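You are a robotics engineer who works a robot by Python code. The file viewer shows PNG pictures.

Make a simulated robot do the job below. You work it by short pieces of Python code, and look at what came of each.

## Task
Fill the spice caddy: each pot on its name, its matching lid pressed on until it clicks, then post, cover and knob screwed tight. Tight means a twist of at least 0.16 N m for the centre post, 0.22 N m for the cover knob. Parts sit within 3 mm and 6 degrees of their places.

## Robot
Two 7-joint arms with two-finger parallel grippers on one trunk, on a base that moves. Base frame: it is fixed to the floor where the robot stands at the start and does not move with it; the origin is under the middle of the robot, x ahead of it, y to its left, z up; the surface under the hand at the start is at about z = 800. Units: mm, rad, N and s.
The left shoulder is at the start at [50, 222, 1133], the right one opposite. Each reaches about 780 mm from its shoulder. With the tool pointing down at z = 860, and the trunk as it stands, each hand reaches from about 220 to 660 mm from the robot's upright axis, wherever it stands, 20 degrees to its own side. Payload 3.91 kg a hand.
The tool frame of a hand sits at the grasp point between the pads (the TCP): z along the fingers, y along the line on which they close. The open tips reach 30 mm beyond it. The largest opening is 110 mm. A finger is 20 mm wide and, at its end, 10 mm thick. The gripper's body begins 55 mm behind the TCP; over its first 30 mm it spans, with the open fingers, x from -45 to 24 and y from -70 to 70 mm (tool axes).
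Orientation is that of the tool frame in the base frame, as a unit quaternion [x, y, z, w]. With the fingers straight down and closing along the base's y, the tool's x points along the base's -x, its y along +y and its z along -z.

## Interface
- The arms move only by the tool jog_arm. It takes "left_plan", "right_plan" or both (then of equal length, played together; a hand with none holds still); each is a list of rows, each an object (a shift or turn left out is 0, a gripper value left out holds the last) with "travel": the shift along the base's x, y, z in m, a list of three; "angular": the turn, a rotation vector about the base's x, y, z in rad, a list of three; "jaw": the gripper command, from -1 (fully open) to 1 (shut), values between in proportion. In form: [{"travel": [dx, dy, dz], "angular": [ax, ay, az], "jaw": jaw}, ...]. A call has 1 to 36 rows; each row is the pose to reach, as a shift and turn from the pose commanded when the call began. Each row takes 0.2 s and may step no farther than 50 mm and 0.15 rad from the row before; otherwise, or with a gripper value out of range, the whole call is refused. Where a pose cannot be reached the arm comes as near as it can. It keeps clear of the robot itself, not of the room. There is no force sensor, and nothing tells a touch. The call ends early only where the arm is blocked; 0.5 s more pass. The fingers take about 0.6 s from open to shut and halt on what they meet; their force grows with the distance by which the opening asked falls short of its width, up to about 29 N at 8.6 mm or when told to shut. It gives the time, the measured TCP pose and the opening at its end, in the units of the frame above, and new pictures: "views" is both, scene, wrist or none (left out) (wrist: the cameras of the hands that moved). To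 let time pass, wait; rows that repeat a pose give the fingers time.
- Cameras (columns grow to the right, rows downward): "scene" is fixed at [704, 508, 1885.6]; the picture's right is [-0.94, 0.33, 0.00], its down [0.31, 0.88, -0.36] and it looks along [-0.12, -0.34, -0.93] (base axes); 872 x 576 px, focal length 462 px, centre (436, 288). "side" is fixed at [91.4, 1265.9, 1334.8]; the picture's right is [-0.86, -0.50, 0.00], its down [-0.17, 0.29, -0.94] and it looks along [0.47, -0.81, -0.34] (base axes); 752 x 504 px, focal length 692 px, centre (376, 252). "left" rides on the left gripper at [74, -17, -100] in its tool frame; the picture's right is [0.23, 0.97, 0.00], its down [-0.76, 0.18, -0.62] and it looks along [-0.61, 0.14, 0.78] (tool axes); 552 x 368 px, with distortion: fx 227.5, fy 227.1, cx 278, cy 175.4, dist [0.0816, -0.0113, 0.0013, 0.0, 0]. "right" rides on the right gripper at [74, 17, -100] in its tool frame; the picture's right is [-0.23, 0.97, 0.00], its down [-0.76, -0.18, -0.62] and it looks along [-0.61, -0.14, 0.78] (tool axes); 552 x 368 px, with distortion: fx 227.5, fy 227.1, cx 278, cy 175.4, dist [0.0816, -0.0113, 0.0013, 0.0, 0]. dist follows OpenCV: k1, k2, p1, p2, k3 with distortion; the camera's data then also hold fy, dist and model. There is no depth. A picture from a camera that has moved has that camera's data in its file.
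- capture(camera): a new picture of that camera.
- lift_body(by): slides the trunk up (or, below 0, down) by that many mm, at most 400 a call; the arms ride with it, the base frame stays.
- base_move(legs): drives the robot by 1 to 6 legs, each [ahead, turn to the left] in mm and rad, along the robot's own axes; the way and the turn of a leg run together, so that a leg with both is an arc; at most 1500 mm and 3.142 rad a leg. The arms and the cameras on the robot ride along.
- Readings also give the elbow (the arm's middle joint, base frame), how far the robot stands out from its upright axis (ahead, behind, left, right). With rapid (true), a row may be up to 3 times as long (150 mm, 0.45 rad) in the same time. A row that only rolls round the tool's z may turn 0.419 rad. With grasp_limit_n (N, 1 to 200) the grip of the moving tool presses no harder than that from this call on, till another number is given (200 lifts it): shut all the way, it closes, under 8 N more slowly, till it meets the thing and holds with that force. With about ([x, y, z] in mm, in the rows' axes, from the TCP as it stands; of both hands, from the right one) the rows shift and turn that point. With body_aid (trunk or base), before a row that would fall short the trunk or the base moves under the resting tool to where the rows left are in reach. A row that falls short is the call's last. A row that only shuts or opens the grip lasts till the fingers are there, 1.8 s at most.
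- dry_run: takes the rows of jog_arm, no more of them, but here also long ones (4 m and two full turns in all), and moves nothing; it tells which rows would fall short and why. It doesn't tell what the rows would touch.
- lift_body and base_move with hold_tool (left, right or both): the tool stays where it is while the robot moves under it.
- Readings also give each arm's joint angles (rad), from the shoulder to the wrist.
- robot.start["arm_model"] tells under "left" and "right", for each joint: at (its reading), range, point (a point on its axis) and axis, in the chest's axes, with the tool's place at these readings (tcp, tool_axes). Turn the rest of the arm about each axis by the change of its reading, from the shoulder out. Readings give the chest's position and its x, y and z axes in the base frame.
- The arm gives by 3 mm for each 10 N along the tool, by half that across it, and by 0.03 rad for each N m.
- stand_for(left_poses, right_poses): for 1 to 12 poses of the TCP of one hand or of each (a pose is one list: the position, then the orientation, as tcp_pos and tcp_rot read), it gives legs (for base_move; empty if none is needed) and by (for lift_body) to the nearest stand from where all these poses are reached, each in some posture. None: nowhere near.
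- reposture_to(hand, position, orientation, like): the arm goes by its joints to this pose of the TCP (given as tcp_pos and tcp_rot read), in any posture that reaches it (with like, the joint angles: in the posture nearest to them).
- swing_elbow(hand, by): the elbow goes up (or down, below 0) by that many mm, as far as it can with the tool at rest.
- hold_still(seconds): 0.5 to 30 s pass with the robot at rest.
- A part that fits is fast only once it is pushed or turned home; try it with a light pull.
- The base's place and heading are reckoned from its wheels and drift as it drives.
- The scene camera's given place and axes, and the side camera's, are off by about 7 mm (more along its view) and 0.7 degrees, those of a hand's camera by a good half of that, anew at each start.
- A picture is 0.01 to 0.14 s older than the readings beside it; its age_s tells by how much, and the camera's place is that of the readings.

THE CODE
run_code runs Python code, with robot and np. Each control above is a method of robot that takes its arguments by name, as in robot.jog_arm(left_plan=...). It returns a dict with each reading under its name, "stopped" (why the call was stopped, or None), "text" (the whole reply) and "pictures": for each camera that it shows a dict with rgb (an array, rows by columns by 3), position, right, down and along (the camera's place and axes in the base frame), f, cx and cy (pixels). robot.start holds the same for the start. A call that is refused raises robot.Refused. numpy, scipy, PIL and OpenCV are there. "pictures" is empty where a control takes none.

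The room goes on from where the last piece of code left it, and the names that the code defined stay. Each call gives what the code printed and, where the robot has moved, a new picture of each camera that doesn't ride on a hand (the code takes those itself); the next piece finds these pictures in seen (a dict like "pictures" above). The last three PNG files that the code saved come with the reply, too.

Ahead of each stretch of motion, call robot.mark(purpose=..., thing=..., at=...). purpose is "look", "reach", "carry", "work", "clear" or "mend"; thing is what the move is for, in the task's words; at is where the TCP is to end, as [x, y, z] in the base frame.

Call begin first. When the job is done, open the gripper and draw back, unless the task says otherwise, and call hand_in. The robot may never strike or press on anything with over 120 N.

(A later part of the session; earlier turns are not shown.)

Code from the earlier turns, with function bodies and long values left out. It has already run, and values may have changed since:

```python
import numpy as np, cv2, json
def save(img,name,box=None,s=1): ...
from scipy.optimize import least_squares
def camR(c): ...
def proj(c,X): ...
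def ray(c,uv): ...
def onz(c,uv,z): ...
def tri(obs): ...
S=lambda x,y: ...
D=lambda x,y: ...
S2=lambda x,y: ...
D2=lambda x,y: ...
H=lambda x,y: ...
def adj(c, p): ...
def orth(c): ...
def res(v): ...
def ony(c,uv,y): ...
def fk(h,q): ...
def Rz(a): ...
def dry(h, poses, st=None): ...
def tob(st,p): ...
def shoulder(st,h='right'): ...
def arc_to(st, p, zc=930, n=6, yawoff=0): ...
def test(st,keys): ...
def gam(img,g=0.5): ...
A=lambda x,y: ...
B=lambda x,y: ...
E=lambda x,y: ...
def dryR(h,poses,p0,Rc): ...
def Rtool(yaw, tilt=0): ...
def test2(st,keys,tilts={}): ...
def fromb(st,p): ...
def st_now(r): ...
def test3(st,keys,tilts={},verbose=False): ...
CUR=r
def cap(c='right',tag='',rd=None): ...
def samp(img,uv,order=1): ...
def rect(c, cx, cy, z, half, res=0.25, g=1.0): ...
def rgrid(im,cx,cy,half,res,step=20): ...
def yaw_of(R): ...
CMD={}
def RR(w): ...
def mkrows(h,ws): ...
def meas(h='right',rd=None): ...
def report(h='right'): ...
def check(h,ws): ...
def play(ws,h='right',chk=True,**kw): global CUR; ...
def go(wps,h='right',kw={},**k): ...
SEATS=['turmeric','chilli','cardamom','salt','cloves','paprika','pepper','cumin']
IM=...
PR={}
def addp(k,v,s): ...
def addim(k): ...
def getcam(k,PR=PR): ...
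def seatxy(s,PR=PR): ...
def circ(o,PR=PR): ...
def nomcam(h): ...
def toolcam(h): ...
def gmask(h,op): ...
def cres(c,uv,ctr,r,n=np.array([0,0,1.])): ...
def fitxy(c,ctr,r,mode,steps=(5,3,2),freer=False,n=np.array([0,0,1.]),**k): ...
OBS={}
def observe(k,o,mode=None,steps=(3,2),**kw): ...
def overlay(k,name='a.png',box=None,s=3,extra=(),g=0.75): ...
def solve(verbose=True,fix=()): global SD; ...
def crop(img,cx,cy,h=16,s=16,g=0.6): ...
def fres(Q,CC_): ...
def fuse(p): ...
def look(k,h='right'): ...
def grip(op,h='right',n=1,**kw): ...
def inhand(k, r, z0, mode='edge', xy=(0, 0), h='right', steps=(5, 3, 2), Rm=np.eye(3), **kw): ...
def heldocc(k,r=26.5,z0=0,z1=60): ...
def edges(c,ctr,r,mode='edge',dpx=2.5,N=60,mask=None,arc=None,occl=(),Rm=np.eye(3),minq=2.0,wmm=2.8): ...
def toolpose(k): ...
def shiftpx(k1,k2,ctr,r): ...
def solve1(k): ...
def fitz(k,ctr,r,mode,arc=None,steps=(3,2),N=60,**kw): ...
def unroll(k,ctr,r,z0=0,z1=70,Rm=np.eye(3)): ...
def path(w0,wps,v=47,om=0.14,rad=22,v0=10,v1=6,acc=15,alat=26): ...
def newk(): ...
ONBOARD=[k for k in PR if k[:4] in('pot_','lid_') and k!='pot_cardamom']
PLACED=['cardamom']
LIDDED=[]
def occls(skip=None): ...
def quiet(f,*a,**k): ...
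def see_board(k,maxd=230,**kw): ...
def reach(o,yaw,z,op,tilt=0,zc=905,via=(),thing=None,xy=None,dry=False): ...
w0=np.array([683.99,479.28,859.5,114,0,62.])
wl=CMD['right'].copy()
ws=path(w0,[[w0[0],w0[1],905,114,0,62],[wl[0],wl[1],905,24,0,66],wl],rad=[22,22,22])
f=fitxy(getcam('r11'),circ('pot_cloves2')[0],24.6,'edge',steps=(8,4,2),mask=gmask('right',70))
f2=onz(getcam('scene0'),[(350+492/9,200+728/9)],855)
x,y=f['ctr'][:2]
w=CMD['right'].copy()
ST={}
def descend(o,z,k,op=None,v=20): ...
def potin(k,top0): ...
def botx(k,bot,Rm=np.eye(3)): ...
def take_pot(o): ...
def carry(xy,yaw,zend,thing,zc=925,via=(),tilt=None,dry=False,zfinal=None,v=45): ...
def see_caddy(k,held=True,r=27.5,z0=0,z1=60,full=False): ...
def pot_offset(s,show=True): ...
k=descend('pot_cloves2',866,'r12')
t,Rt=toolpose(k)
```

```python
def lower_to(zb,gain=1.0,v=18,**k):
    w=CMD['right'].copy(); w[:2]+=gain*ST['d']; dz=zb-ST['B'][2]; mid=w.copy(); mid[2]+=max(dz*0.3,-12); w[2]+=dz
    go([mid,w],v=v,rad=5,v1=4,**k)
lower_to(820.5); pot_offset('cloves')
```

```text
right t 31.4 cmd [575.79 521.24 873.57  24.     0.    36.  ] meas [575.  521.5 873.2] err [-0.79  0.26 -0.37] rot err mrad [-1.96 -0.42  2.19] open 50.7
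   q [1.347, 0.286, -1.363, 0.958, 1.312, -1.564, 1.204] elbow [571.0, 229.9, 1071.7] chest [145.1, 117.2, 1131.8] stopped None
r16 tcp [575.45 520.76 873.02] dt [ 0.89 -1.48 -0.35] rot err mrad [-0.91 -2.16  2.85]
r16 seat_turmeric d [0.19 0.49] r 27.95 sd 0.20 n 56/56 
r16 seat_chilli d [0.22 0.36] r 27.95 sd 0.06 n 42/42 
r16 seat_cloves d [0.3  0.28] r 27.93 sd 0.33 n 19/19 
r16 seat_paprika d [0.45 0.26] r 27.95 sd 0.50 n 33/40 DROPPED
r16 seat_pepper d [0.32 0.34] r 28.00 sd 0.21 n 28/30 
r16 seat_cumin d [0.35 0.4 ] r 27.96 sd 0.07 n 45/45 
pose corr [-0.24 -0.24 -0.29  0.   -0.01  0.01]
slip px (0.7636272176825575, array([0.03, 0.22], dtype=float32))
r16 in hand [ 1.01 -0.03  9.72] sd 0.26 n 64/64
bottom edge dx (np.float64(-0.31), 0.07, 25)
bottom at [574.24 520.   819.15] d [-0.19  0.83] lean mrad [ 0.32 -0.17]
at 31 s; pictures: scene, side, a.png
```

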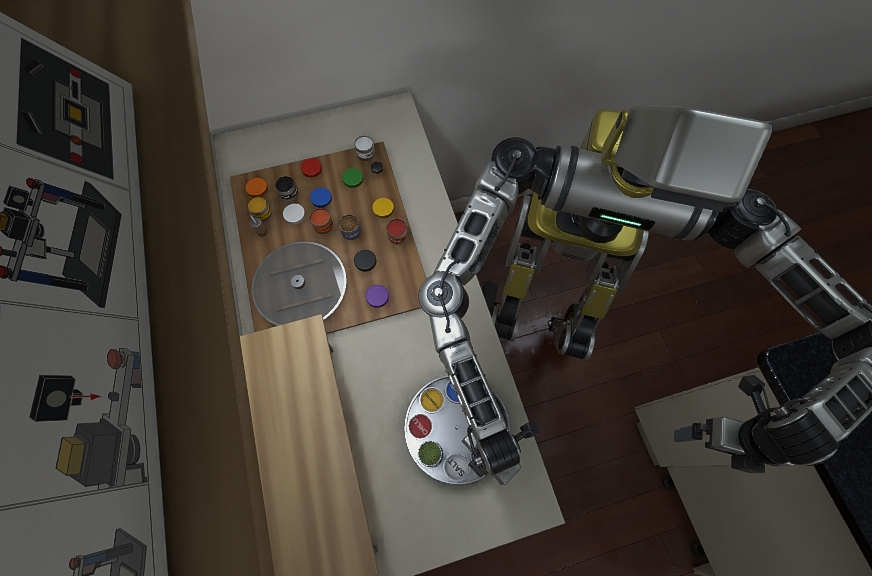

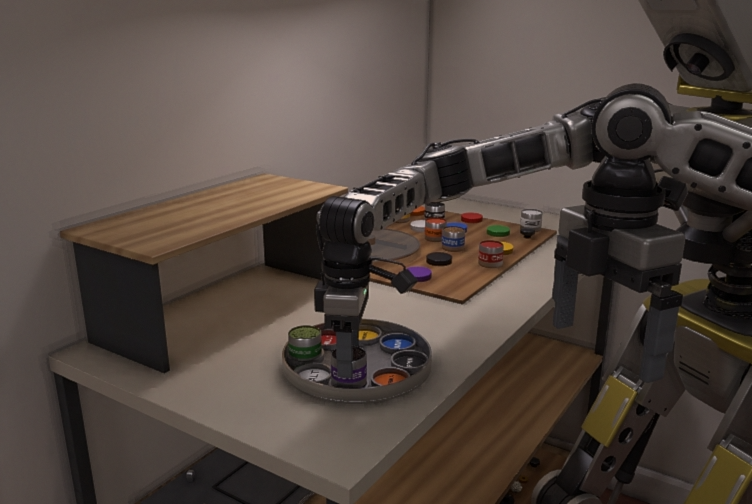

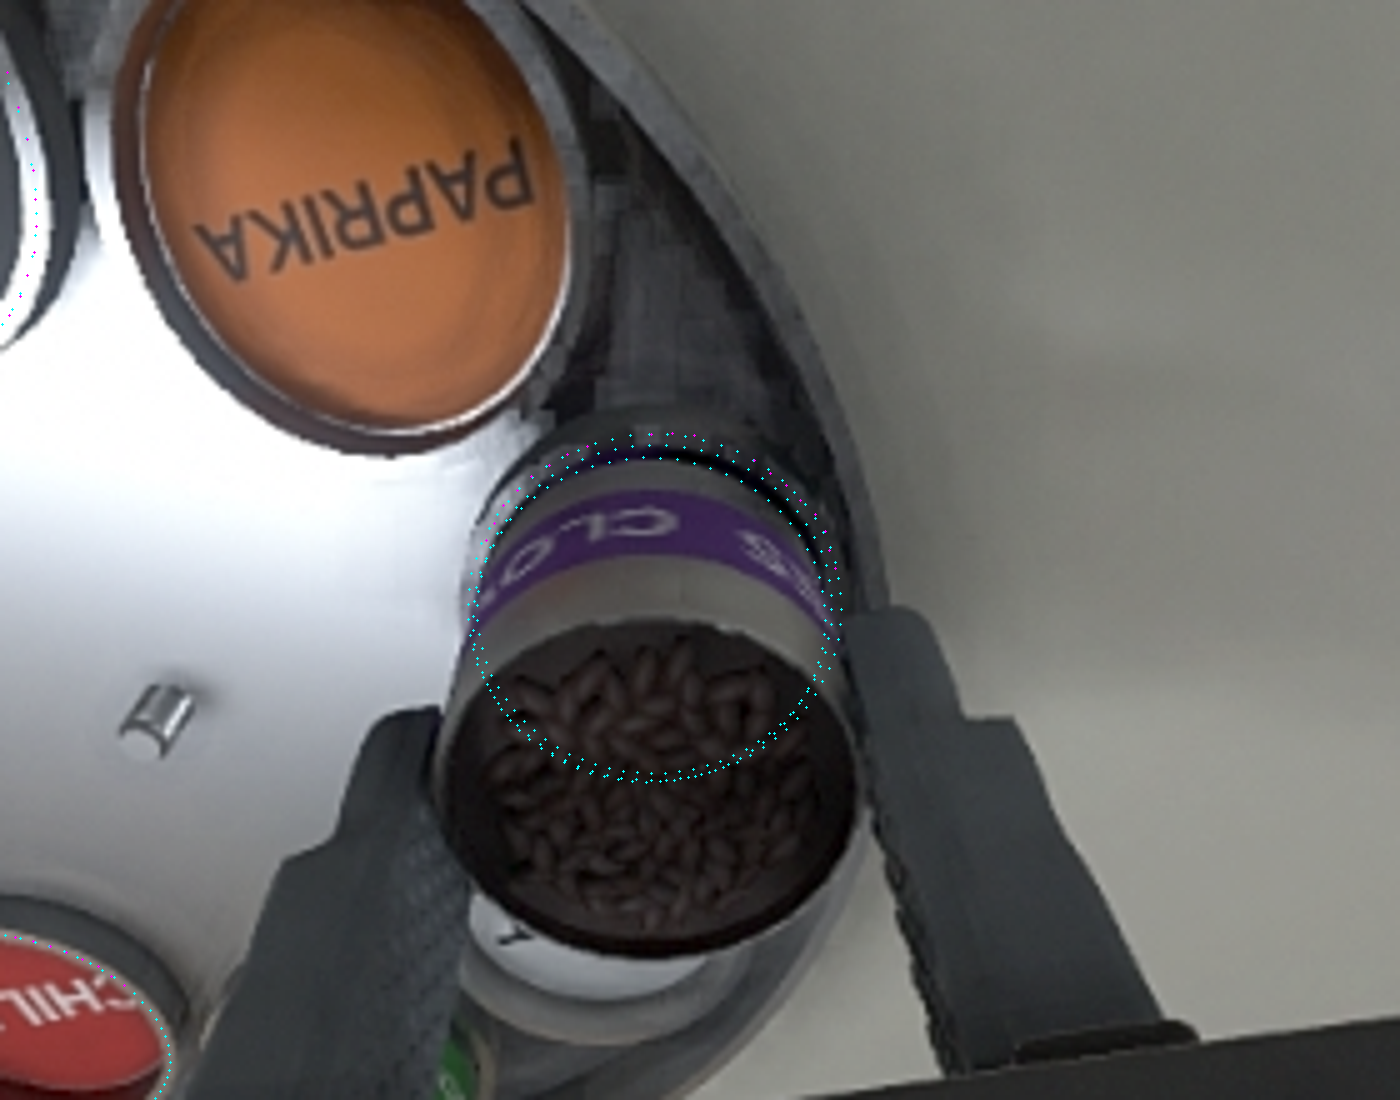

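```python
def insert(s,zb=None):
    zb=PR['cgeo'][1]-10.4 if zb is None else zb
    w=CMD['right'].copy(); w[:2]+=ST['d']; dz=zb-ST['B'][2]; z0=w[2]; ws=[]
    gap=ST['B'][2]-PR['cgeo'][1]
    for e in(max(0.5,gap-2.5),gap+1.5,(gap+1.5-dz)/2+1,-dz):
        q=w.copy(); q[2]=z0-e; ws.append(q)
    play(ws); pot_offset(s)
    print('height above floor',ST['B'][2]-(PR['cgeo'][1]-10)); return abs(ST['B'][2]-(PR['cgeo'][1]-10))<2.0
def release_pot(s):
    w=CMD['right']; robot.mark(purpose='clear',thing=s+' pot',at=[float(w[0]),float(w[1]),905.])
    grip(62); k=newk(); look(k); PLACED.append(s); addp('in_'+s,seatxy(s),1.0); see_caddy(k,held=False); solve(['caddy','cgeo','igeo','in_'+s]); print('off seat',PR['in_'+s]-seatxy(s))
def reach(o,yaw,op,zh=905,tilt=0,zc=908,via=(),thing=None,xy=None,dry=False,zfinal=866,back=0):
    xy=PR[o][:2] if xy is None else np.array(xy); w=CMD['right']
    tgt=np.r_[xy-back*np.array([np.cos(np.radians(yaw)),np.sin(np.radians(yaw))]),zh]
    wps=[[w[0],w[1],zc,w[3],w[4],w[5]]]; L=[w[:2]]+[np.array(q) for q in via]+[tgt[:2]]; s=np.cumsum([np.linalg.norm(L[i+1]-L[i]) for i in range(len(L)-1)]); s/=s[-1]
    for q,f in zip(L[1:],s): wps.append([q[0],q[1],zc,w[3]+(yaw-w[3])*f,w[4]+(tilt-w[4])*f,w[5]+(op-w[5])*f])
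    wps[-1][2]=zh; ws=path(w,wps,rad=[20]+[200]*len(via)+[20],acc=12,v1=4)
    if dry: print(len(ws),check('right',ws[:36])); return ws
    robot.mark(purpose='reach',thing=thing or (o[4:]+' '+o[:3]),at=[float(tgt[0]),float(tgt[1]),float(zfinal)])
    play(ws); k=newk(); look(k); see_board(k); solve(False); t,Rt=toolpose(k)
    if o in ONBOARD: print('part in tool frame',Rt.T@(circ(o)[0]-t),'seen' if (k,o) in OBS else 'NOT SEEN')
    overlay(k,'b.png',(0,0,552,240),2); return k
if insert('cloves'):
    release_pot('cloves')
    k=reach('pot_chilli',69,66,via=[(640,200)])
```

```text
right t 32.4 cmd [575.6  522.07 859.89  24.     0.    36.  ] meas [574.6 520.6 862.1] err [-1.   -1.47  2.21] rot err mrad [-1.96 -0.42  2.19] open 50.7
   q [1.33, 0.274, -1.367, 0.934, 1.3, -1.543, 1.192] elbow [567.1, 232.8, 1064.7] chest [144.9, 116.9, 1131.8] stopped None
r17 tcp [574.9  521.56 861.92] dt [ 0.6   1.92 -0.36] rot err mrad [-1.5  -2.16  2.23]
r17 seat_turmeric d [-0.56 -0.18] r 28.08 sd 0.28 n 53/56 
r17 seat_chilli d [-0.35 -0.31] r 27.95 sd 0.15 n 43/43 
r17 seat_cloves d [-0.63  0.32] r 27.95 sd 0.27 n 16/17 
r17 seat_paprika d [-0.87 -0.03] r 27.90 sd 0.39 n 32/41 DROPPED
r17 seat_pepper d [-0.66 -0.12] r 28.11 sd 0.22 n 34/34 
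r17 seat_cumin d [-0.52 -0.23] r 28.02 sd 0.10 n 37/37 
pose corr [-0.32  0.25  0.68 -0.01  0.02 -0.01]
slip px (0.7233036003934793, array([-0.11,  0.23], dtype=float32))
r17 in hand [ 1.12 -0.07  9.5 ] sd 0.24 n 64/64
bottom edge dx (np.float64(1.42), 0.38, 24)
bottom at [574.68 520.91 807.62] d [-0.62 -0.09] lean mrad [0.08 0.14]
height above floor 1.7455617551811429
right t 33.0 cmd [575.6  522.07 859.89  24.     0.    62.  ] meas [575.4 521.4 858.6] err [-0.2  -0.67 -1.29] rot err mrad [-1.96 -0.42  2.19] open 61.9
   q [1.326, 0.274, -1.367, 0.932, 1.299, -1.539, 1.192] elbow [567.3, 236.0, 1064.6] chest [145.0, 117.1, 1131.7] stopped None
r18 tcp [575.17 522.02 859.3 ] dt [-0.45  1.23  1.4 ] rot err mrad [-1.9  -1.76  2.95]
r18 seat_turmeric d [-0.83  0.68] r 27.97 sd 0.27 n 51/54 
r18 seat_chilli d [-0.82  0.45] r 27.90 sd 0.11 n 37/37 
r18 in_cloves d [0.81 0.63] r 24.71 sd 0.29 n 51/52 
r18 seat_paprika d [-0.29  0.45] r 28.00 sd 0.40 n 34/41 DROPPED
r18 seat_pepper d [-0.44  0.48] r 27.97 sd 0.24 n 34/34 
r18 seat_cumin d [-0.6   0.49] r 27.95 sd 0.08 n 36/36 
pose corr [-0.44 -0.37  0.2  -0.07 -0.01 -0.17]
caddy [607.98 445.51 -65.79] +- [0.16 0.18 0.05]
cgeo [ 82.9  815.56  27.98 827.   117.  ] +- [0.08 0.79 0.03 8.   4.  ]
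igeo [851.4] +- [0.86]
in_cloves [574.78 521.31] +- [0.35 0.25]
off seat [0.79 0.2 ]
right t 37.3 cmd [589.34 -63.14 905.    69.     0.    66.  ] meas [588.6 -62.7 905.7] err [-0.74  0.44  0.7 ] rot err mrad [4.43 0.62 3.9 ] open 65.6
   q [1.162, 2.482, -1.63, 2.382, 1.574, -1.124, -0.342] elbow [405.6, -247.1, 1217.1] chest [144.1, 117.4, 1132.5] stopped None
r19 tcp [589.3  -62.24 905.46] dt [ 1.41  0.93 -0.47] rot err mrad [3.96 0.52 2.28]
r19 pot_paprika d [ 2.09 -0.69] r 24.58 sd 0.36 n 30/31 
r19 pot_cumin d [1.16 1.27] r 24.41 sd 0.15 n 59/60 
r19 pot_chilli d [0.38 0.92] r 24.34 sd 0.23 n 57/60 
r19 lid_yellow d [1.85 0.65] r 27.78 sd 0.30 n 28/29 DROPPED
r19 lid_black d [0.32 2.58] r 27.82 sd 0.25 n 20/22 DROPPED
part in tool frame [ 0.18 -0.48 49.47] seen
at 37 s; pictures: scene, side, a.png, b.png
```

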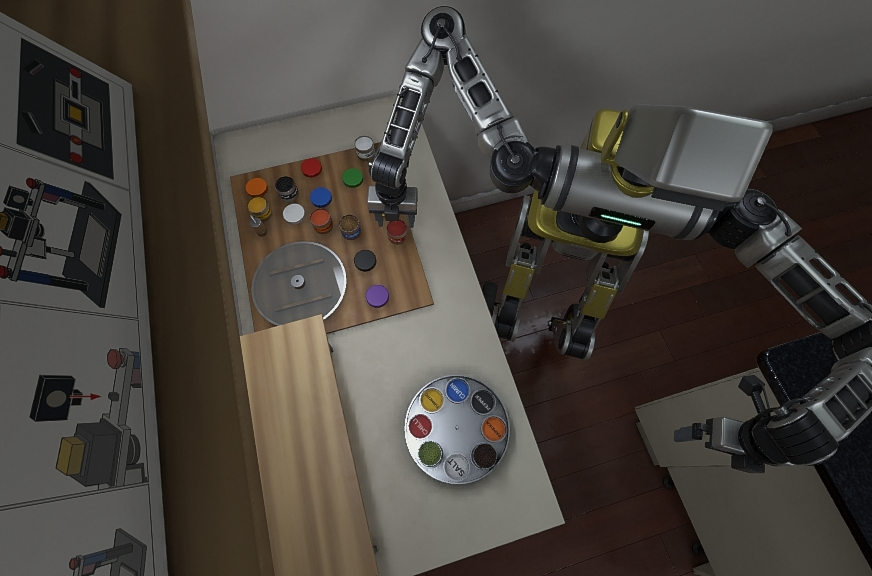

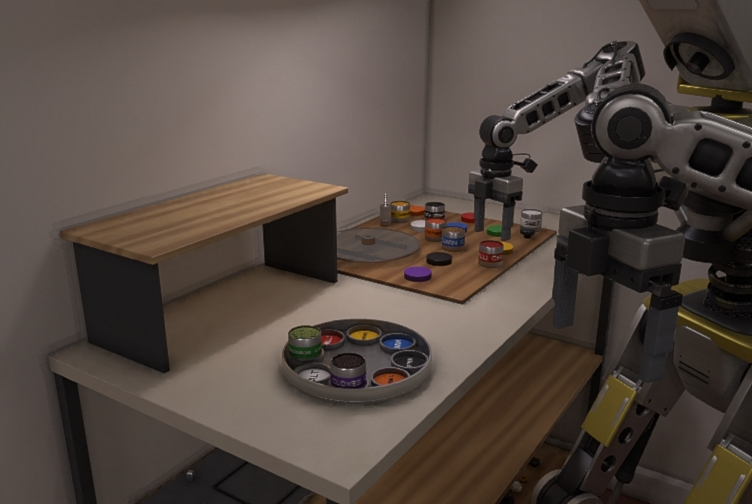

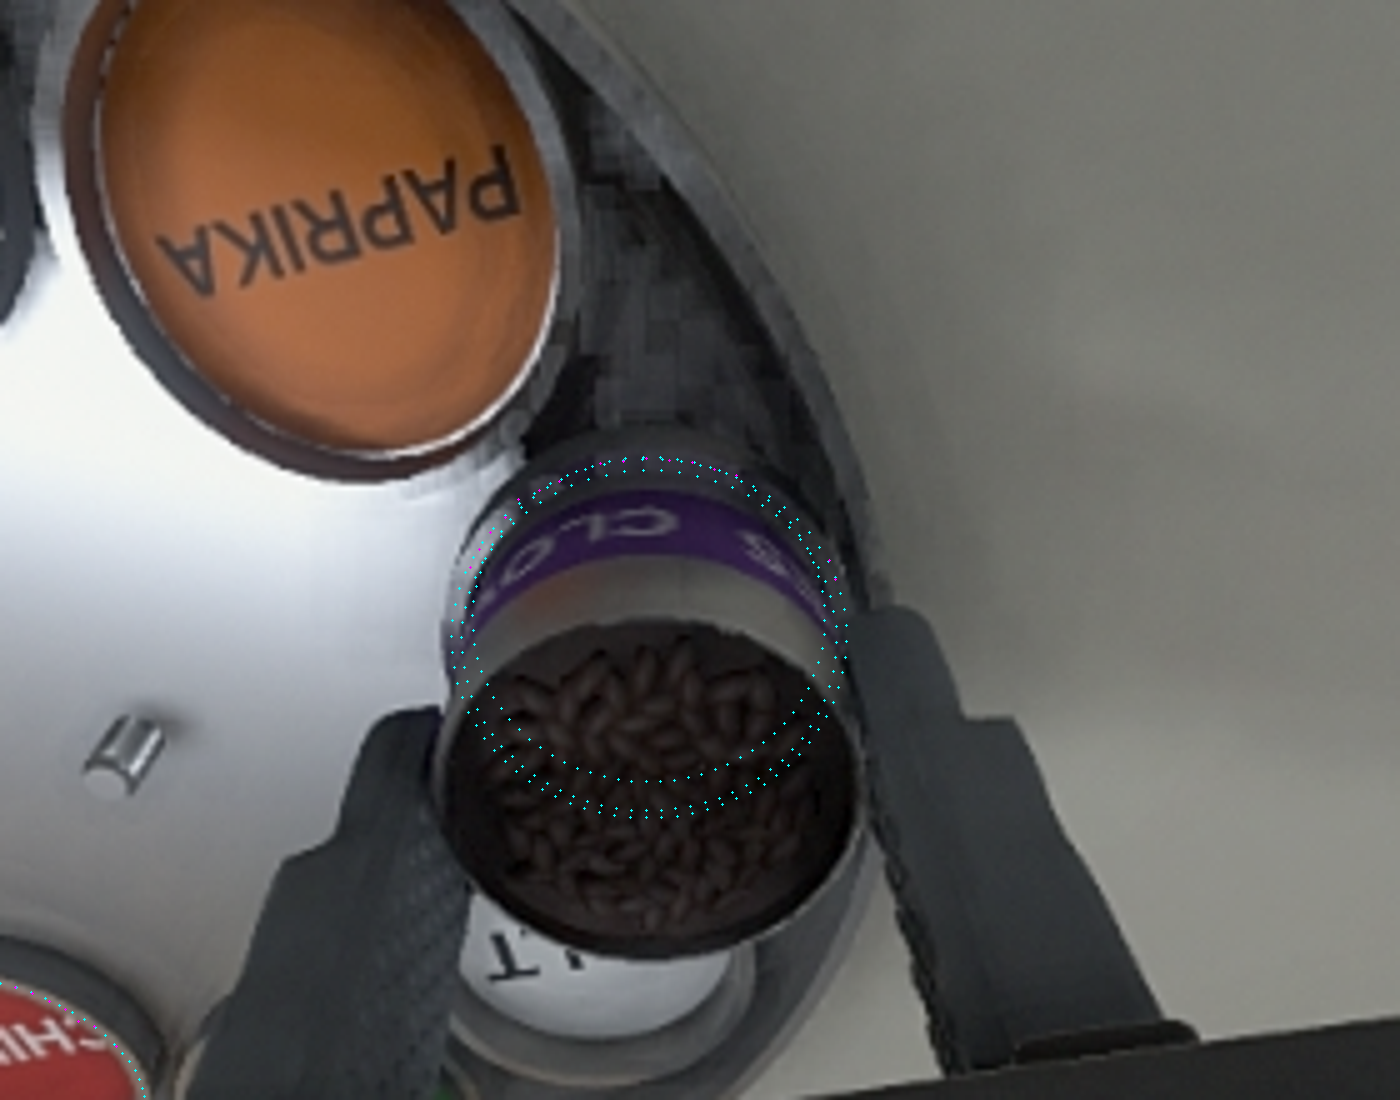

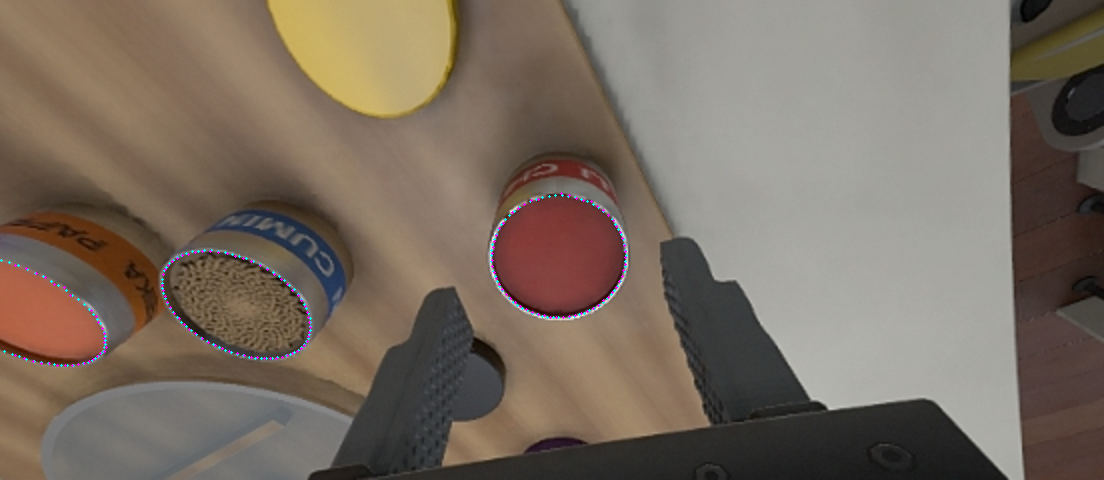

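```python
def topz(k,o):
    c=getcam(k); uv=OBS[(k,o)]; ctr,r,_=circ(o)
    s=least_squares(lambda v:cres(c,uv,v,r),ctr,loss='cauchy',f_scale=.4); return s.x
print('tops',topz('r9','in_cardamom'),topz('r18','in_cloves'))
def fetch_pot(o,s,yaw,k,via=(),z=866):
    k=descend(o,z,k); t,Rt=toolpose(k); assert np.abs((Rt.T@(circ(o)[0]-t))[:2]).max()<2.2
    take_pot(o)
    w=CMD['right'].copy(); w[3]=yaw; off=RR(w)@ST['bot']
    carry(seatxy(s)-off[:2],yaw,921,s+' pot',zc=926,via=via); pot_offset(s,False)
    lower_to(821.5); pot_offset(s)
fetch_pot('pot_chilli','chilli',69,k,via=[(650,200)])
```

```text
tops [684.1  478.63 851.51] [574.23 521.13 852.22]
right t 38.4 cmd [589.51 -63.06 866.    69.     0.    66.  ] meas [588.6 -62.4 866. ] err [-0.91  0.66  0.  ] rot err mrad [4.43 0.62 3.9 ] open 65.6
   q [1.187, 2.403, -1.798, 2.349, 1.431, -1.025, -0.283] elbow [428.6, -246.7, 1208.2] chest [145.6, 117.0, 1133.8] stopped None
r20 tcp [588.7  -62.58 865.86] dt [ 0.21 -0.37 -0.28] rot err mrad [2.54 0.88 3.31]
r20 pot_cumin d [ 0.45 -0.31] r 24.39 sd 0.24 n 53/55 
r20 pot_chilli d [ 0.1  -0.17] r 24.53 sd 0.40 n 55/56 
r20 lid_yellow d [1.32 0.54] r 27.69 sd 0.29 n 31/31 
part in tool frame [ 0.14 -0.75  9.95]
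right t 38.9 cmd [589.51 -63.06 866.    69.     0.    36.  ] meas [588.8 -62.7 865.9] err [-0.71  0.36 -0.1 ] rot err mrad [4.43 0.62 3.9 ] open 50.6
   q [1.185, 2.405, -1.794, 2.349, 1.435, -1.026, -0.284] elbow [426.1, -246.5, 1206.8] chest [145.5, 116.9, 1133.8] stopped None
r21 tcp [588.68 -62.71 866.  ] dt [-0.25 -0.02  0.2 ] rot err mrad [3.84 1.07 3.87]
r21 in hand [ 0.59  0.08 10.65] sd 0.28 n 63/64
bottom in tool [ 0.73 -0.03 54.65] bottom edge dx (np.float64(-0.73), 0.07, 24)
right t 42.7 cmd [685.75 416.8  921.    69.     0.    36.  ] meas [685.2 418.5 920.1] err [-0.55  1.7  -0.9 ] rot err mrad [1.65 1.13 3.9 ] open 50.6
   q [1.328, 0.672, -1.216, 1.199, 1.319, -1.682, 0.248] elbow [630.5, 134.8, 1081.4] chest [144.8, 116.0, 1135.0] stopped None
r22 tcp [685.03 418.86 920.5 ] dt [-0.34  0.71  0.79] rot err mrad [3.12 0.06 3.84]
r22 seat_turmeric d [0.45 0.14] r 28.01 sd 0.23 n 29/31 
r22 seat_chilli d [-0.17 -0.37] r 27.27 sd 0.38 n 26/27 DROPPED
r22 in_cloves d [ 0.92 -0.1 ] r 24.22 sd 0.15 n 59/60 
r22 seat_paprika d [0.95 0.03] r 27.90 sd 0.15 n 46/46 
pose corr [ 0.22 -0.14 -0.7   0.01  0.04 -0.01]
slip px (0.5513411627081092, array([-0.81,  0.58], dtype=float32))
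r22 in hand [ 0.8  -0.11  9.86] sd 0.29 n 62/63
bottom edge dx (np.float64(-0.83), 0.12, 28)
bottom at [684.25 417.92 866.29] d [ 1.26 -1.81] lean mrad [-0.6   0.58]
right t 43.9 cmd [687.   414.99 876.21  69.     0.    36.  ] meas [685.8 415.8 875.5] err [-1.2   0.81 -0.71] rot err mrad [3.3  2.27 1.12] open 50.6
   q [1.246, 0.668, -1.227, 1.176, 1.286, -1.597, 0.229] elbow [627.3, 133.7, 1063.4] chest [144.8, 116.0, 1135.0] stopped None
r23 tcp [686.28 416.2  876.04] dt [0.97 0.8  1.09] rot err mrad [2.23 1.24 3.41]
r23 seat_turmeric d [-0.73  0.35] r 28.04 sd 0.31 n 24/28 
r23 seat_chilli d [-0.53  0.29] r 27.98 sd 0.19 n 16/17 
r23 in_cloves d [-0.22  0.44] r 24.40 sd 0.12 n 23/23 
r23 seat_paprika d [-0.52  0.43] r 27.97 sd 0.19 n 29/29 
pose corr [-0.67  0.02 -0.09 -0.02  0.01 -0.04]
slip px (0.5427901473608644, array([-0.79,  0.28], dtype=float32))
r23 in hand [ 0.77 -0.07 10.11] sd 0.30 n 62/63
bottom edge dx (np.float64(-0.83), 0.1, 30)
bottom at [686.58 415.14 821.49] d [-1.07  0.97] lean mrad [-0.31  1.6 ]
at 44 s; pictures: scene, side, a.png
```

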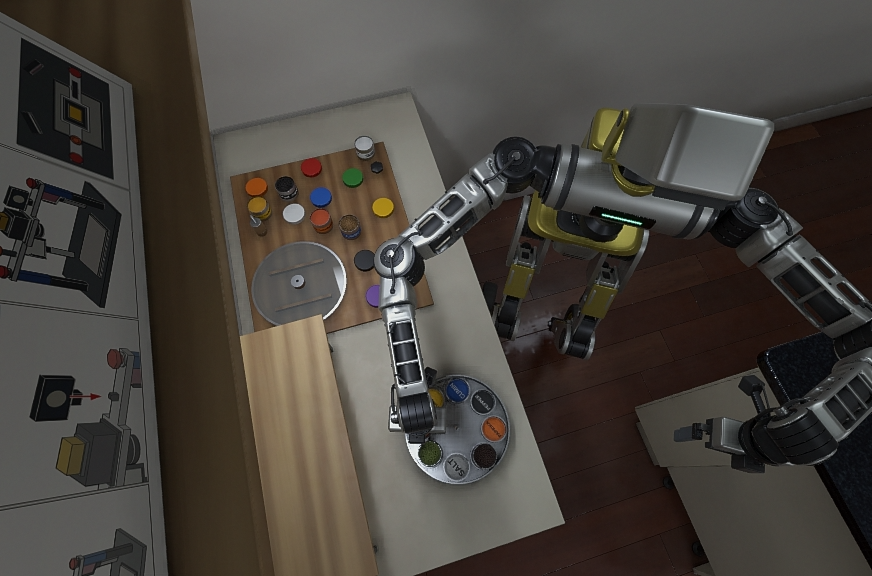

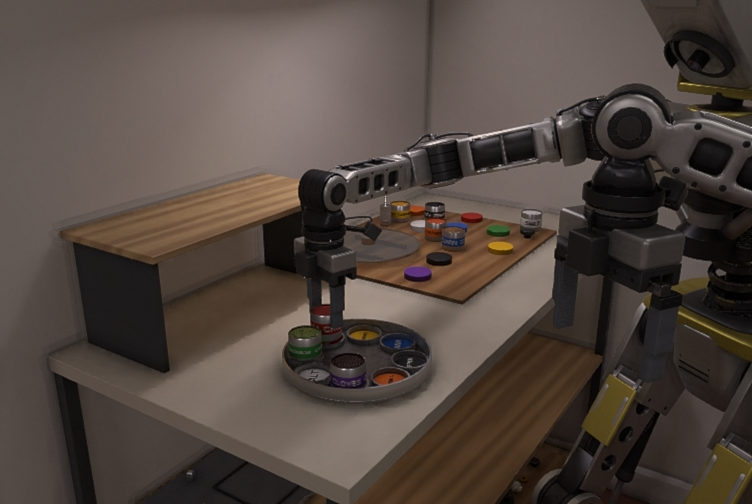

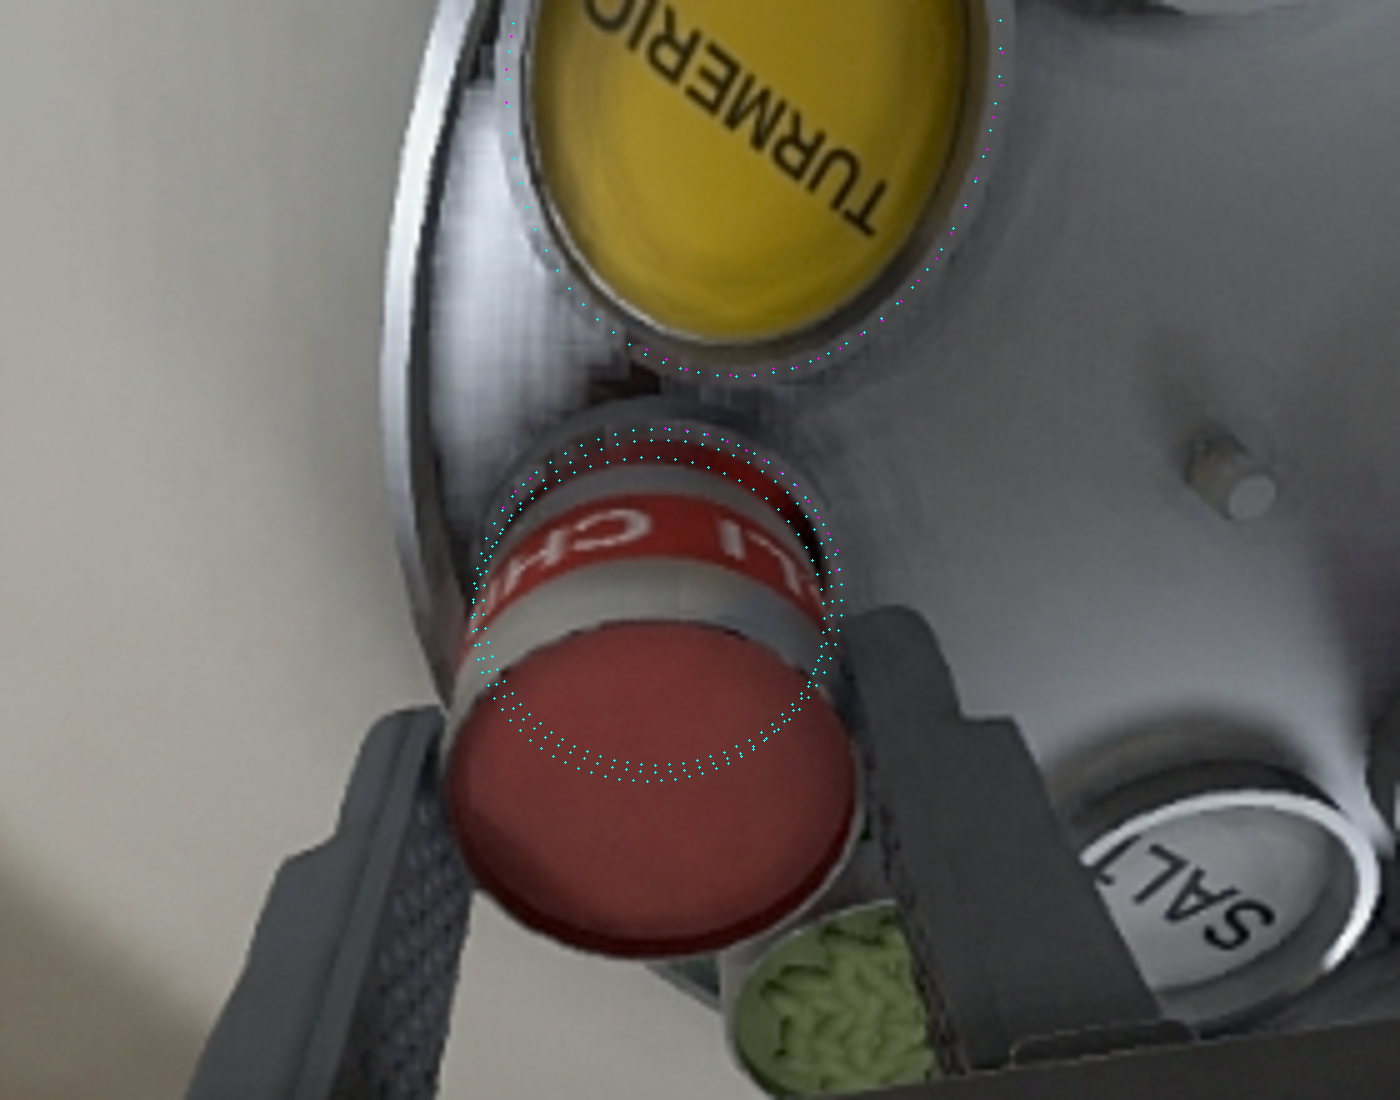

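```python
def pot_offset(s,show=True):
    k=newk(); look(k); see_caddy(k); t,Rt=toolpose(k)
    top=potin(k,ST['top']); bot=ST['bot']+(top-ST['top'])*[.5,.5,.5]; bx=botx(k,bot); print('bottom edge dx',bx)
    if bx and bx[1]<0.2 and abs(bx[0]+0.3)<1.5 and ST.get('tilt',0)==0: bot=bot+[(bx[0]+0.3)/2,0,0]
    B=t+Rt@bot; d=seatxy(s)-B[:2]; print('bottom at',B,'d',d,'lean mrad',1000*(Rt@ST['Rg'].T@[0,0,1])[:2])
    if show: overlay(k,'a.png',(150,0,430,220),4,extra=[(B,26.0),(np.r_[seatxy(s),PR['cgeo'][1]],26.55)])
    ST.update(k=k,B=B,d=d); return d
def insert(s):
    zf=PR['igeo'][0]-44; zb=zf-0.2
    w=CMD['right'].copy(); w[:2]+=ST['d']; dz=zb-ST['B'][2]; z0=w[2]; ws=[]
    gap=ST['B'][2]-(PR['cgeo'][1]+1.5)
    for e in(max(0.5,gap-2.5),gap+1.0,(gap+1.0-dz)/2+1,-dz):
        q=w.copy(); q[2]=z0-e; ws.append(q)
    play(ws); pot_offset(s)
    print('height above floor',ST['B'][2]-zf); return abs(ST['B'][2]-zf)<1.8
ST['d']=np.array([-1.15,0.75])
if insert('chilli'):
    release_pot('chilli')
    k=reach('pot_cumin',10,66)
```

```text
right t 44.9 cmd [685.85 415.74 862.33  69.     0.    36.  ] meas [684.6 417.6 862.4] err [-1.25  1.86  0.07] rot err mrad [3.3  2.27 1.12] open 50.6
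   q [1.225, 0.656, -1.23, 1.161, 1.274, -1.573, 0.225] elbow [625.2, 134.5, 1054.8] chest [144.7, 115.8, 1135.0] stopped None
r24 tcp [685.04 417.81 862.56] dt [0.88 0.42 0.32] rot err mrad [0.47 0.2  3.22]
r24 seat_turmeric d [0.12 0.85] r 27.95 sd 0.29 n 20/24 
r24 seat_chilli d [-0.12  0.65] r 27.95 sd 0.30 n 16/16 
r24 in_cloves d [ 1.1  -0.58] r 24.44 sd 0.11 n 13/13 DROPPED
r24 seat_paprika d [0.88 0.1 ] r 27.94 sd 0.17 n 25/25 
pose corr [-0.54 -0.01 -1.36  0.01  0.04 -0.01]
r24 in hand [ 0.59 -0.01 10.5 ] sd 0.30 n 58/63
bottom edge dx (np.float64(0.94), 0.23, 25)
bottom at [684.71 416.15 809.03] d [ 0.8  -0.04] lean mrad [-0.5   3.33]
height above floor 1.2157119045984928
right t 45.4 cmd [685.85 415.74 862.33  69.     0.    62.  ] meas [685.2 416.2 862.4] err [-0.65  0.46  0.07] rot err mrad [3.3  2.27 1.12] open 62.5
   q [1.225, 0.656, -1.23, 1.164, 1.274, -1.573, 0.23] elbow [625.2, 134.5, 1054.8] chest [144.7, 115.9, 1135.0] stopped None
r25 tcp [685.24 416.75 862.59] dt [0.08 1.1  0.37] rot err mrad [ 1.84 -1.38  4.16]
r25 seat_turmeric d [ 0.97 -0.98] r 27.96 sd 0.26 n 20/23 
r25 in_chilli d [ 0.79 -0.48] r 24.51 sd 0.30 n 48/52 
r25 in_cardamom d [ 1.08 -0.69] r 24.44 sd 0.12 n 14/17 DROPPED
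r25 in_cloves d [ 1.5  -1.43] r 24.43 sd 0.12 n 13/13 DROPPED
r25 seat_paprika d [ 1.32 -1.29] r 27.97 sd 0.15 n 25/25 
pose corr [ 1.03  0.21 -0.22  0.    0.05  0.07]
caddy [608.05 445.48 -65.76] +- [0.15 0.16 0.04]
cgeo [ 82.9  815.45  27.99 827.   117.  ] +- [0.08 0.78 0.03 8.   4.  ]
igeo [851.75] +- [0.79]
in_chilli [685.51 416.66] +- [0.22 0.23]
off seat [-0.05  0.57]
right t 49.2 cmd [ 701.68 -113.87  905.     10.      0.     66.  ] meas [ 700.4 -113.4  904.7] err [-1.28  0.47 -0.3 ] rot err mrad [ 2.17 -1.82  3.71] open 65.4
   q [1.066, 2.283, -1.564, 1.892, 1.782, -1.112, 0.356] elbow [465.6, -229.8, 1218.2] chest [145.2, 117.1, 1132.1] stopped None
r26 tcp [ 700.44 -113.2   904.81] dt [0.08 0.41 0.21] rot err mrad [ 3.19 -2.97  4.08]
r26 pot_pepper d [ 0.66 -0.56] r 24.46 sd 0.08 n 22/22 DROPPED
r26 pot_paprika d [-0.47 -0.63] r 24.92 sd 0.24 n 27/31 DROPPED
r26 pot_cumin d [ 0.18 -0.23] r 24.48 sd 0.18 n 57/60 
r26 lid_green d [ 0.02 -0.23] r 28.27 sd 0.19 n 40/42 
r26 lid_black d [0.69 0.98] r 27.74 sd 0.34 n 52/60 
r26 lid_purple d [ 0.   -0.33] r 28.22 sd 0.20 n 27/27 DROPPED
r26 lid_blue d [0.75 0.63] r 28.23 sd 0.25 n 48/48 
part in tool frame [-0.97 -1.09 48.44] seen
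at 49 s; pictures: scene, side, a.png, b.png
```

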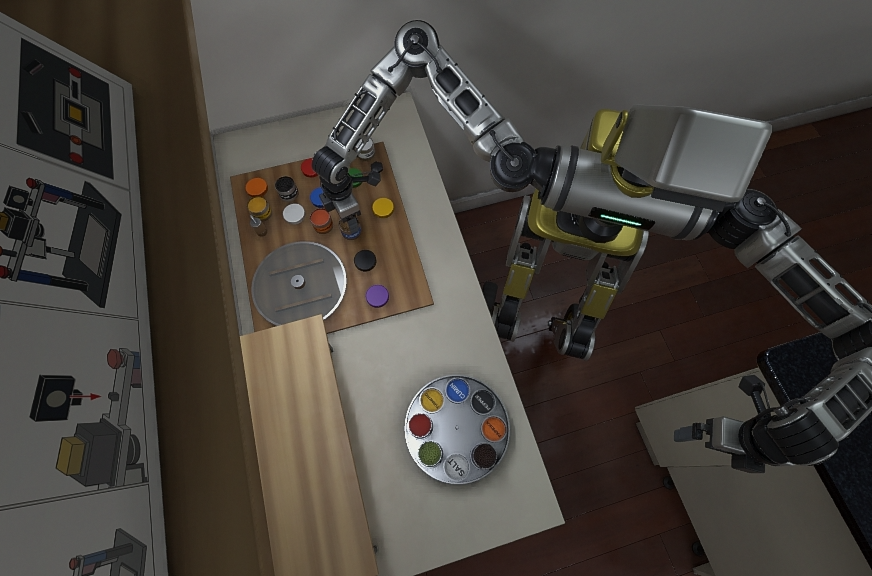

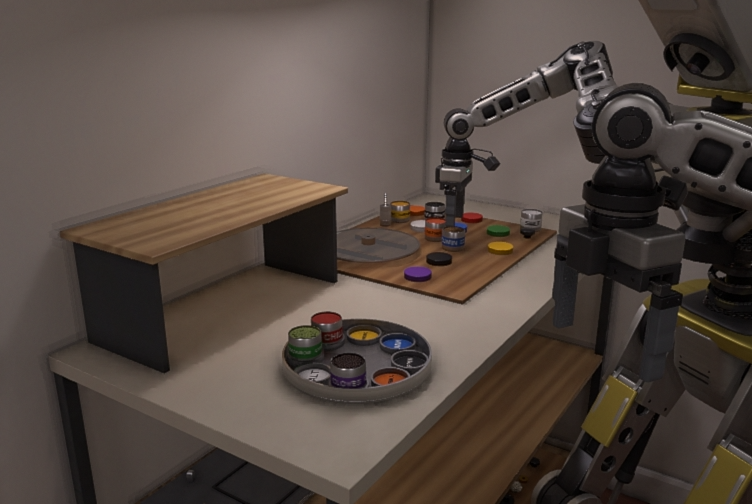

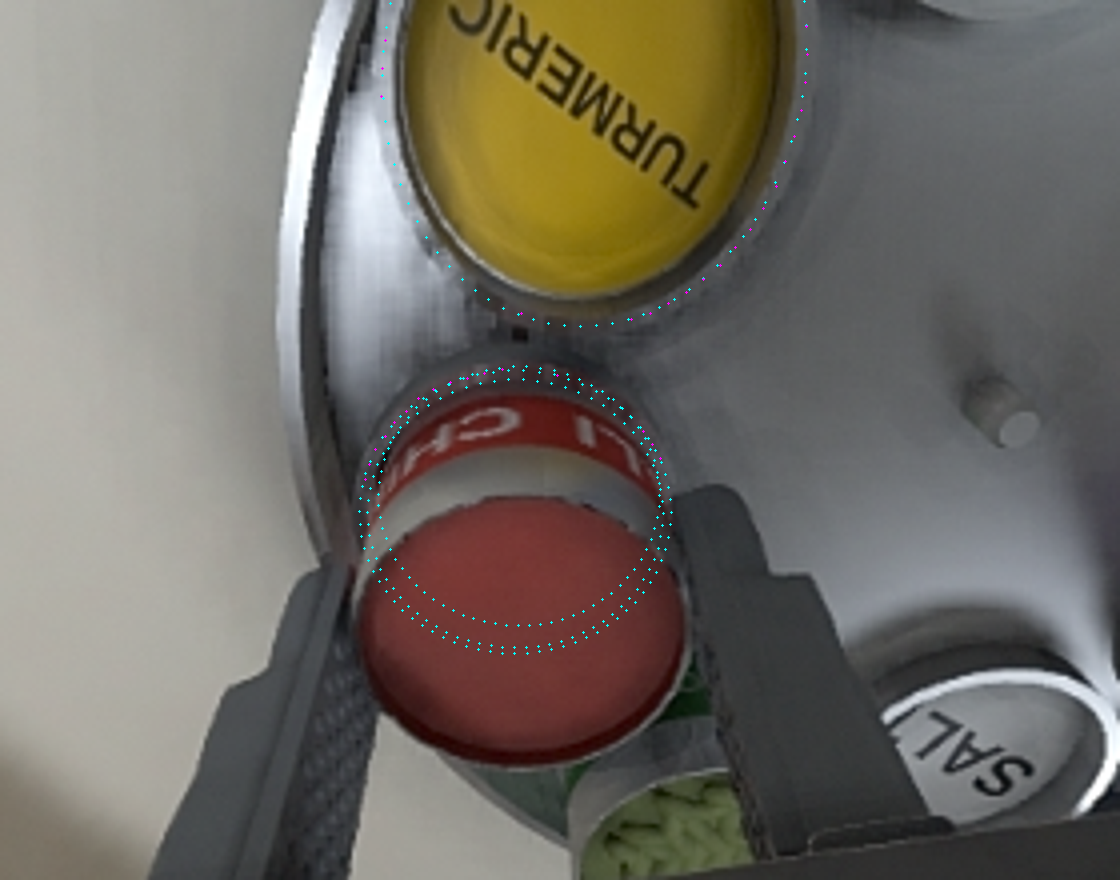

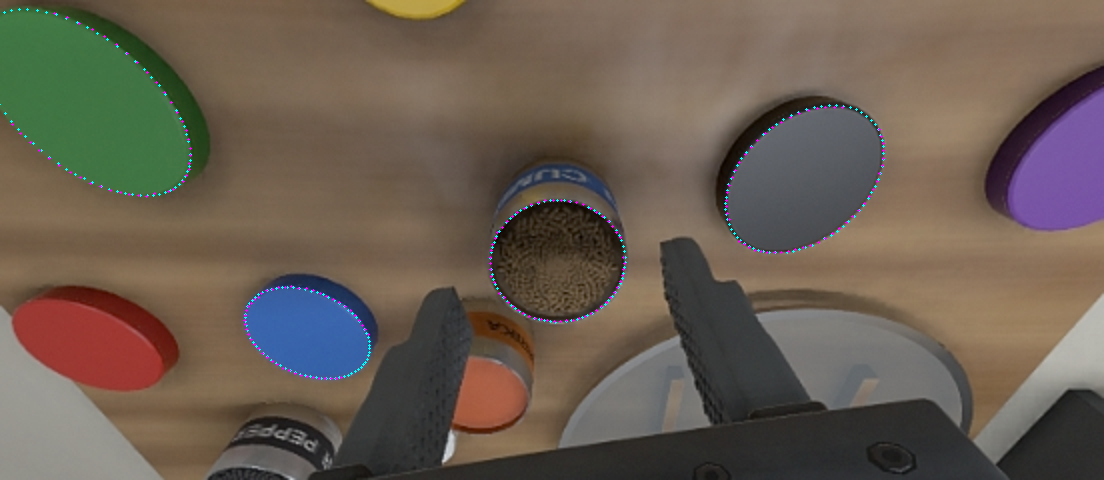

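```python
fetch_pot('pot_cumin','cumin',10,k)
```

```text
right t 50.1 cmd [ 702.43 -114.34  866.     10.      0.     66.  ] meas [ 700.6 -114.4  865.3] err [-1.83 -0.06 -0.7 ] rot err mrad [0.  0.  5.7] open 65.4
   q [1.07, 2.213, -1.679, 1.857, 1.742, -1.002, 0.372] elbow [479.6, -225.8, 1207.4] chest [145.4, 117.1, 1132.1] stopped None
r27 tcp [ 702.04 -113.74  864.73] dt [ 2.88  1.32 -1.13] rot err mrad [ 1.53 -0.94  6.4 ]
r27 pot_cumin d [-1.51 -0.3 ] r 24.07 sd 0.28 n 56/56 
r27 lid_green d [-0.54  1.2 ] r 27.82 sd 0.14 n 26/26 DROPPED
r27 lid_black d [-1.02 -1.11] r 27.23 sd 0.32 n 50/56 DROPPED
r27 lid_blue d [-1.39  1.14] r 27.93 sd 0.20 n 49/49 
part in tool frame [ 1.08 -0.31 10.12]
right t 50.7 cmd [ 702.43 -114.34  866.     10.      0.     36.  ] meas [ 700.7 -114.4  865.8] err [-1.73 -0.06 -0.2 ] rot err mrad [ 0.35 -3.98 -6.42] open 50.6
   q [1.07, 2.215, -1.677, 1.859, 1.742, -1.002, 0.38] elbow [482.1, -227.5, 1208.3] chest [145.2, 117.1, 1132.1] stopped None
r28 tcp [ 701.76 -113.98  865.81] dt [2.12 0.84 0.02] rot err mrad [ 1.89 -1.73 -4.27]
r28 in hand [0.9  0.03 9.91] sd 0.21 n 66/66
bottom in tool [ 0.99 -0.04 53.91] bottom edge dx (np.float64(-0.13), 0.15, 21)
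right t 54.6 cmd [579.6  368.21 921.    10.     0.    36.  ] meas [578.3 367.3 920.3] err [-1.3  -0.91 -0.7 ] rot err mrad [ 2.17 -1.82 -4.26] open 50.6
   q [1.178, 0.799, -1.114, 1.772, 1.332, -1.782, 1.688] elbow [637.7, 91.8, 1054.2] chest [145.2, 117.1, 1131.8] stopped None
r29 tcp [578.19 368.27 920.21] dt [-0.21  1.94 -0.19] rot err mrad [ 3.03 -0.31 -1.82]
r29 in_chilli d [ 0.4  -0.14] r 24.46 sd 0.33 n 16/18 DROPPED
r29 in_cloves d [-0.08  0.07] r 24.43 sd 0.17 n 59/59 
r29 seat_paprika d [-0.22  0.03] r 28.03 sd 0.12 n 39/39 
r29 seat_pepper d [-0.49 -0.01] r 27.96 sd 0.35 n 38/43 
r29 seat_cumin d [-0.18 -0.14] r 27.99 sd 0.19 n 26/30 
pose corr [ 0.09  0.1   0.24 -0.01  0.01 -0.02]
r29 in hand [ 1.23 -0.06  9.56] sd 0.15 n 63/64
bottom edge dx (np.float64(-0.4), 0.11, 27)
bottom at [577.4  368.24 866.36] d [ 1.23 -0.25] lean mrad [ 1.19 -1.04]
right t 55.8 cmd [580.84 367.96 876.14  10.     0.    36.  ] meas [580.5 369.2 874.7] err [-0.34  1.24 -1.44] rot err mrad [ 2.17 -1.82 -4.26] open 50.6
   q [1.094, 0.796, -1.148, 1.742, 1.257, -1.688, 1.66] elbow [635.3, 87.7, 1038.5] chest [145.3, 117.2, 1131.8] stopped None
r30 tcp [580.56 369.48 874.61] dt [ 0.12  0.56 -0.18] rot err mrad [ 2.18 -1.64 -3.16]
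r30 in_cloves d [ 0.27 -0.19] r 24.20 sd 0.16 n 27/27 
r30 seat_paprika d [0.28 0.33] r 28.01 sd 0.11 n 39/39 
r30 seat_pepper d [-0.59  0.41] r 27.71 sd 0.42 n 36/41 DROPPED
r30 seat_cumin d [-0.01  0.41] r 27.97 sd 0.25 n 18/20 
pose corr [-0.37 -0.   -0.3  -0.01  0.01 -0.04]
r30 in hand [1.29 0.04 9.47] sd 0.25 n 64/64
bottom edge dx (np.float64(-0.37), 0.1, 30)
bottom at [579.34 369.01 821.16] d [-0.7  -1.01] lean mrad [-0.07  0.05]
at 56 s; pictures: scene, side, a.png
```

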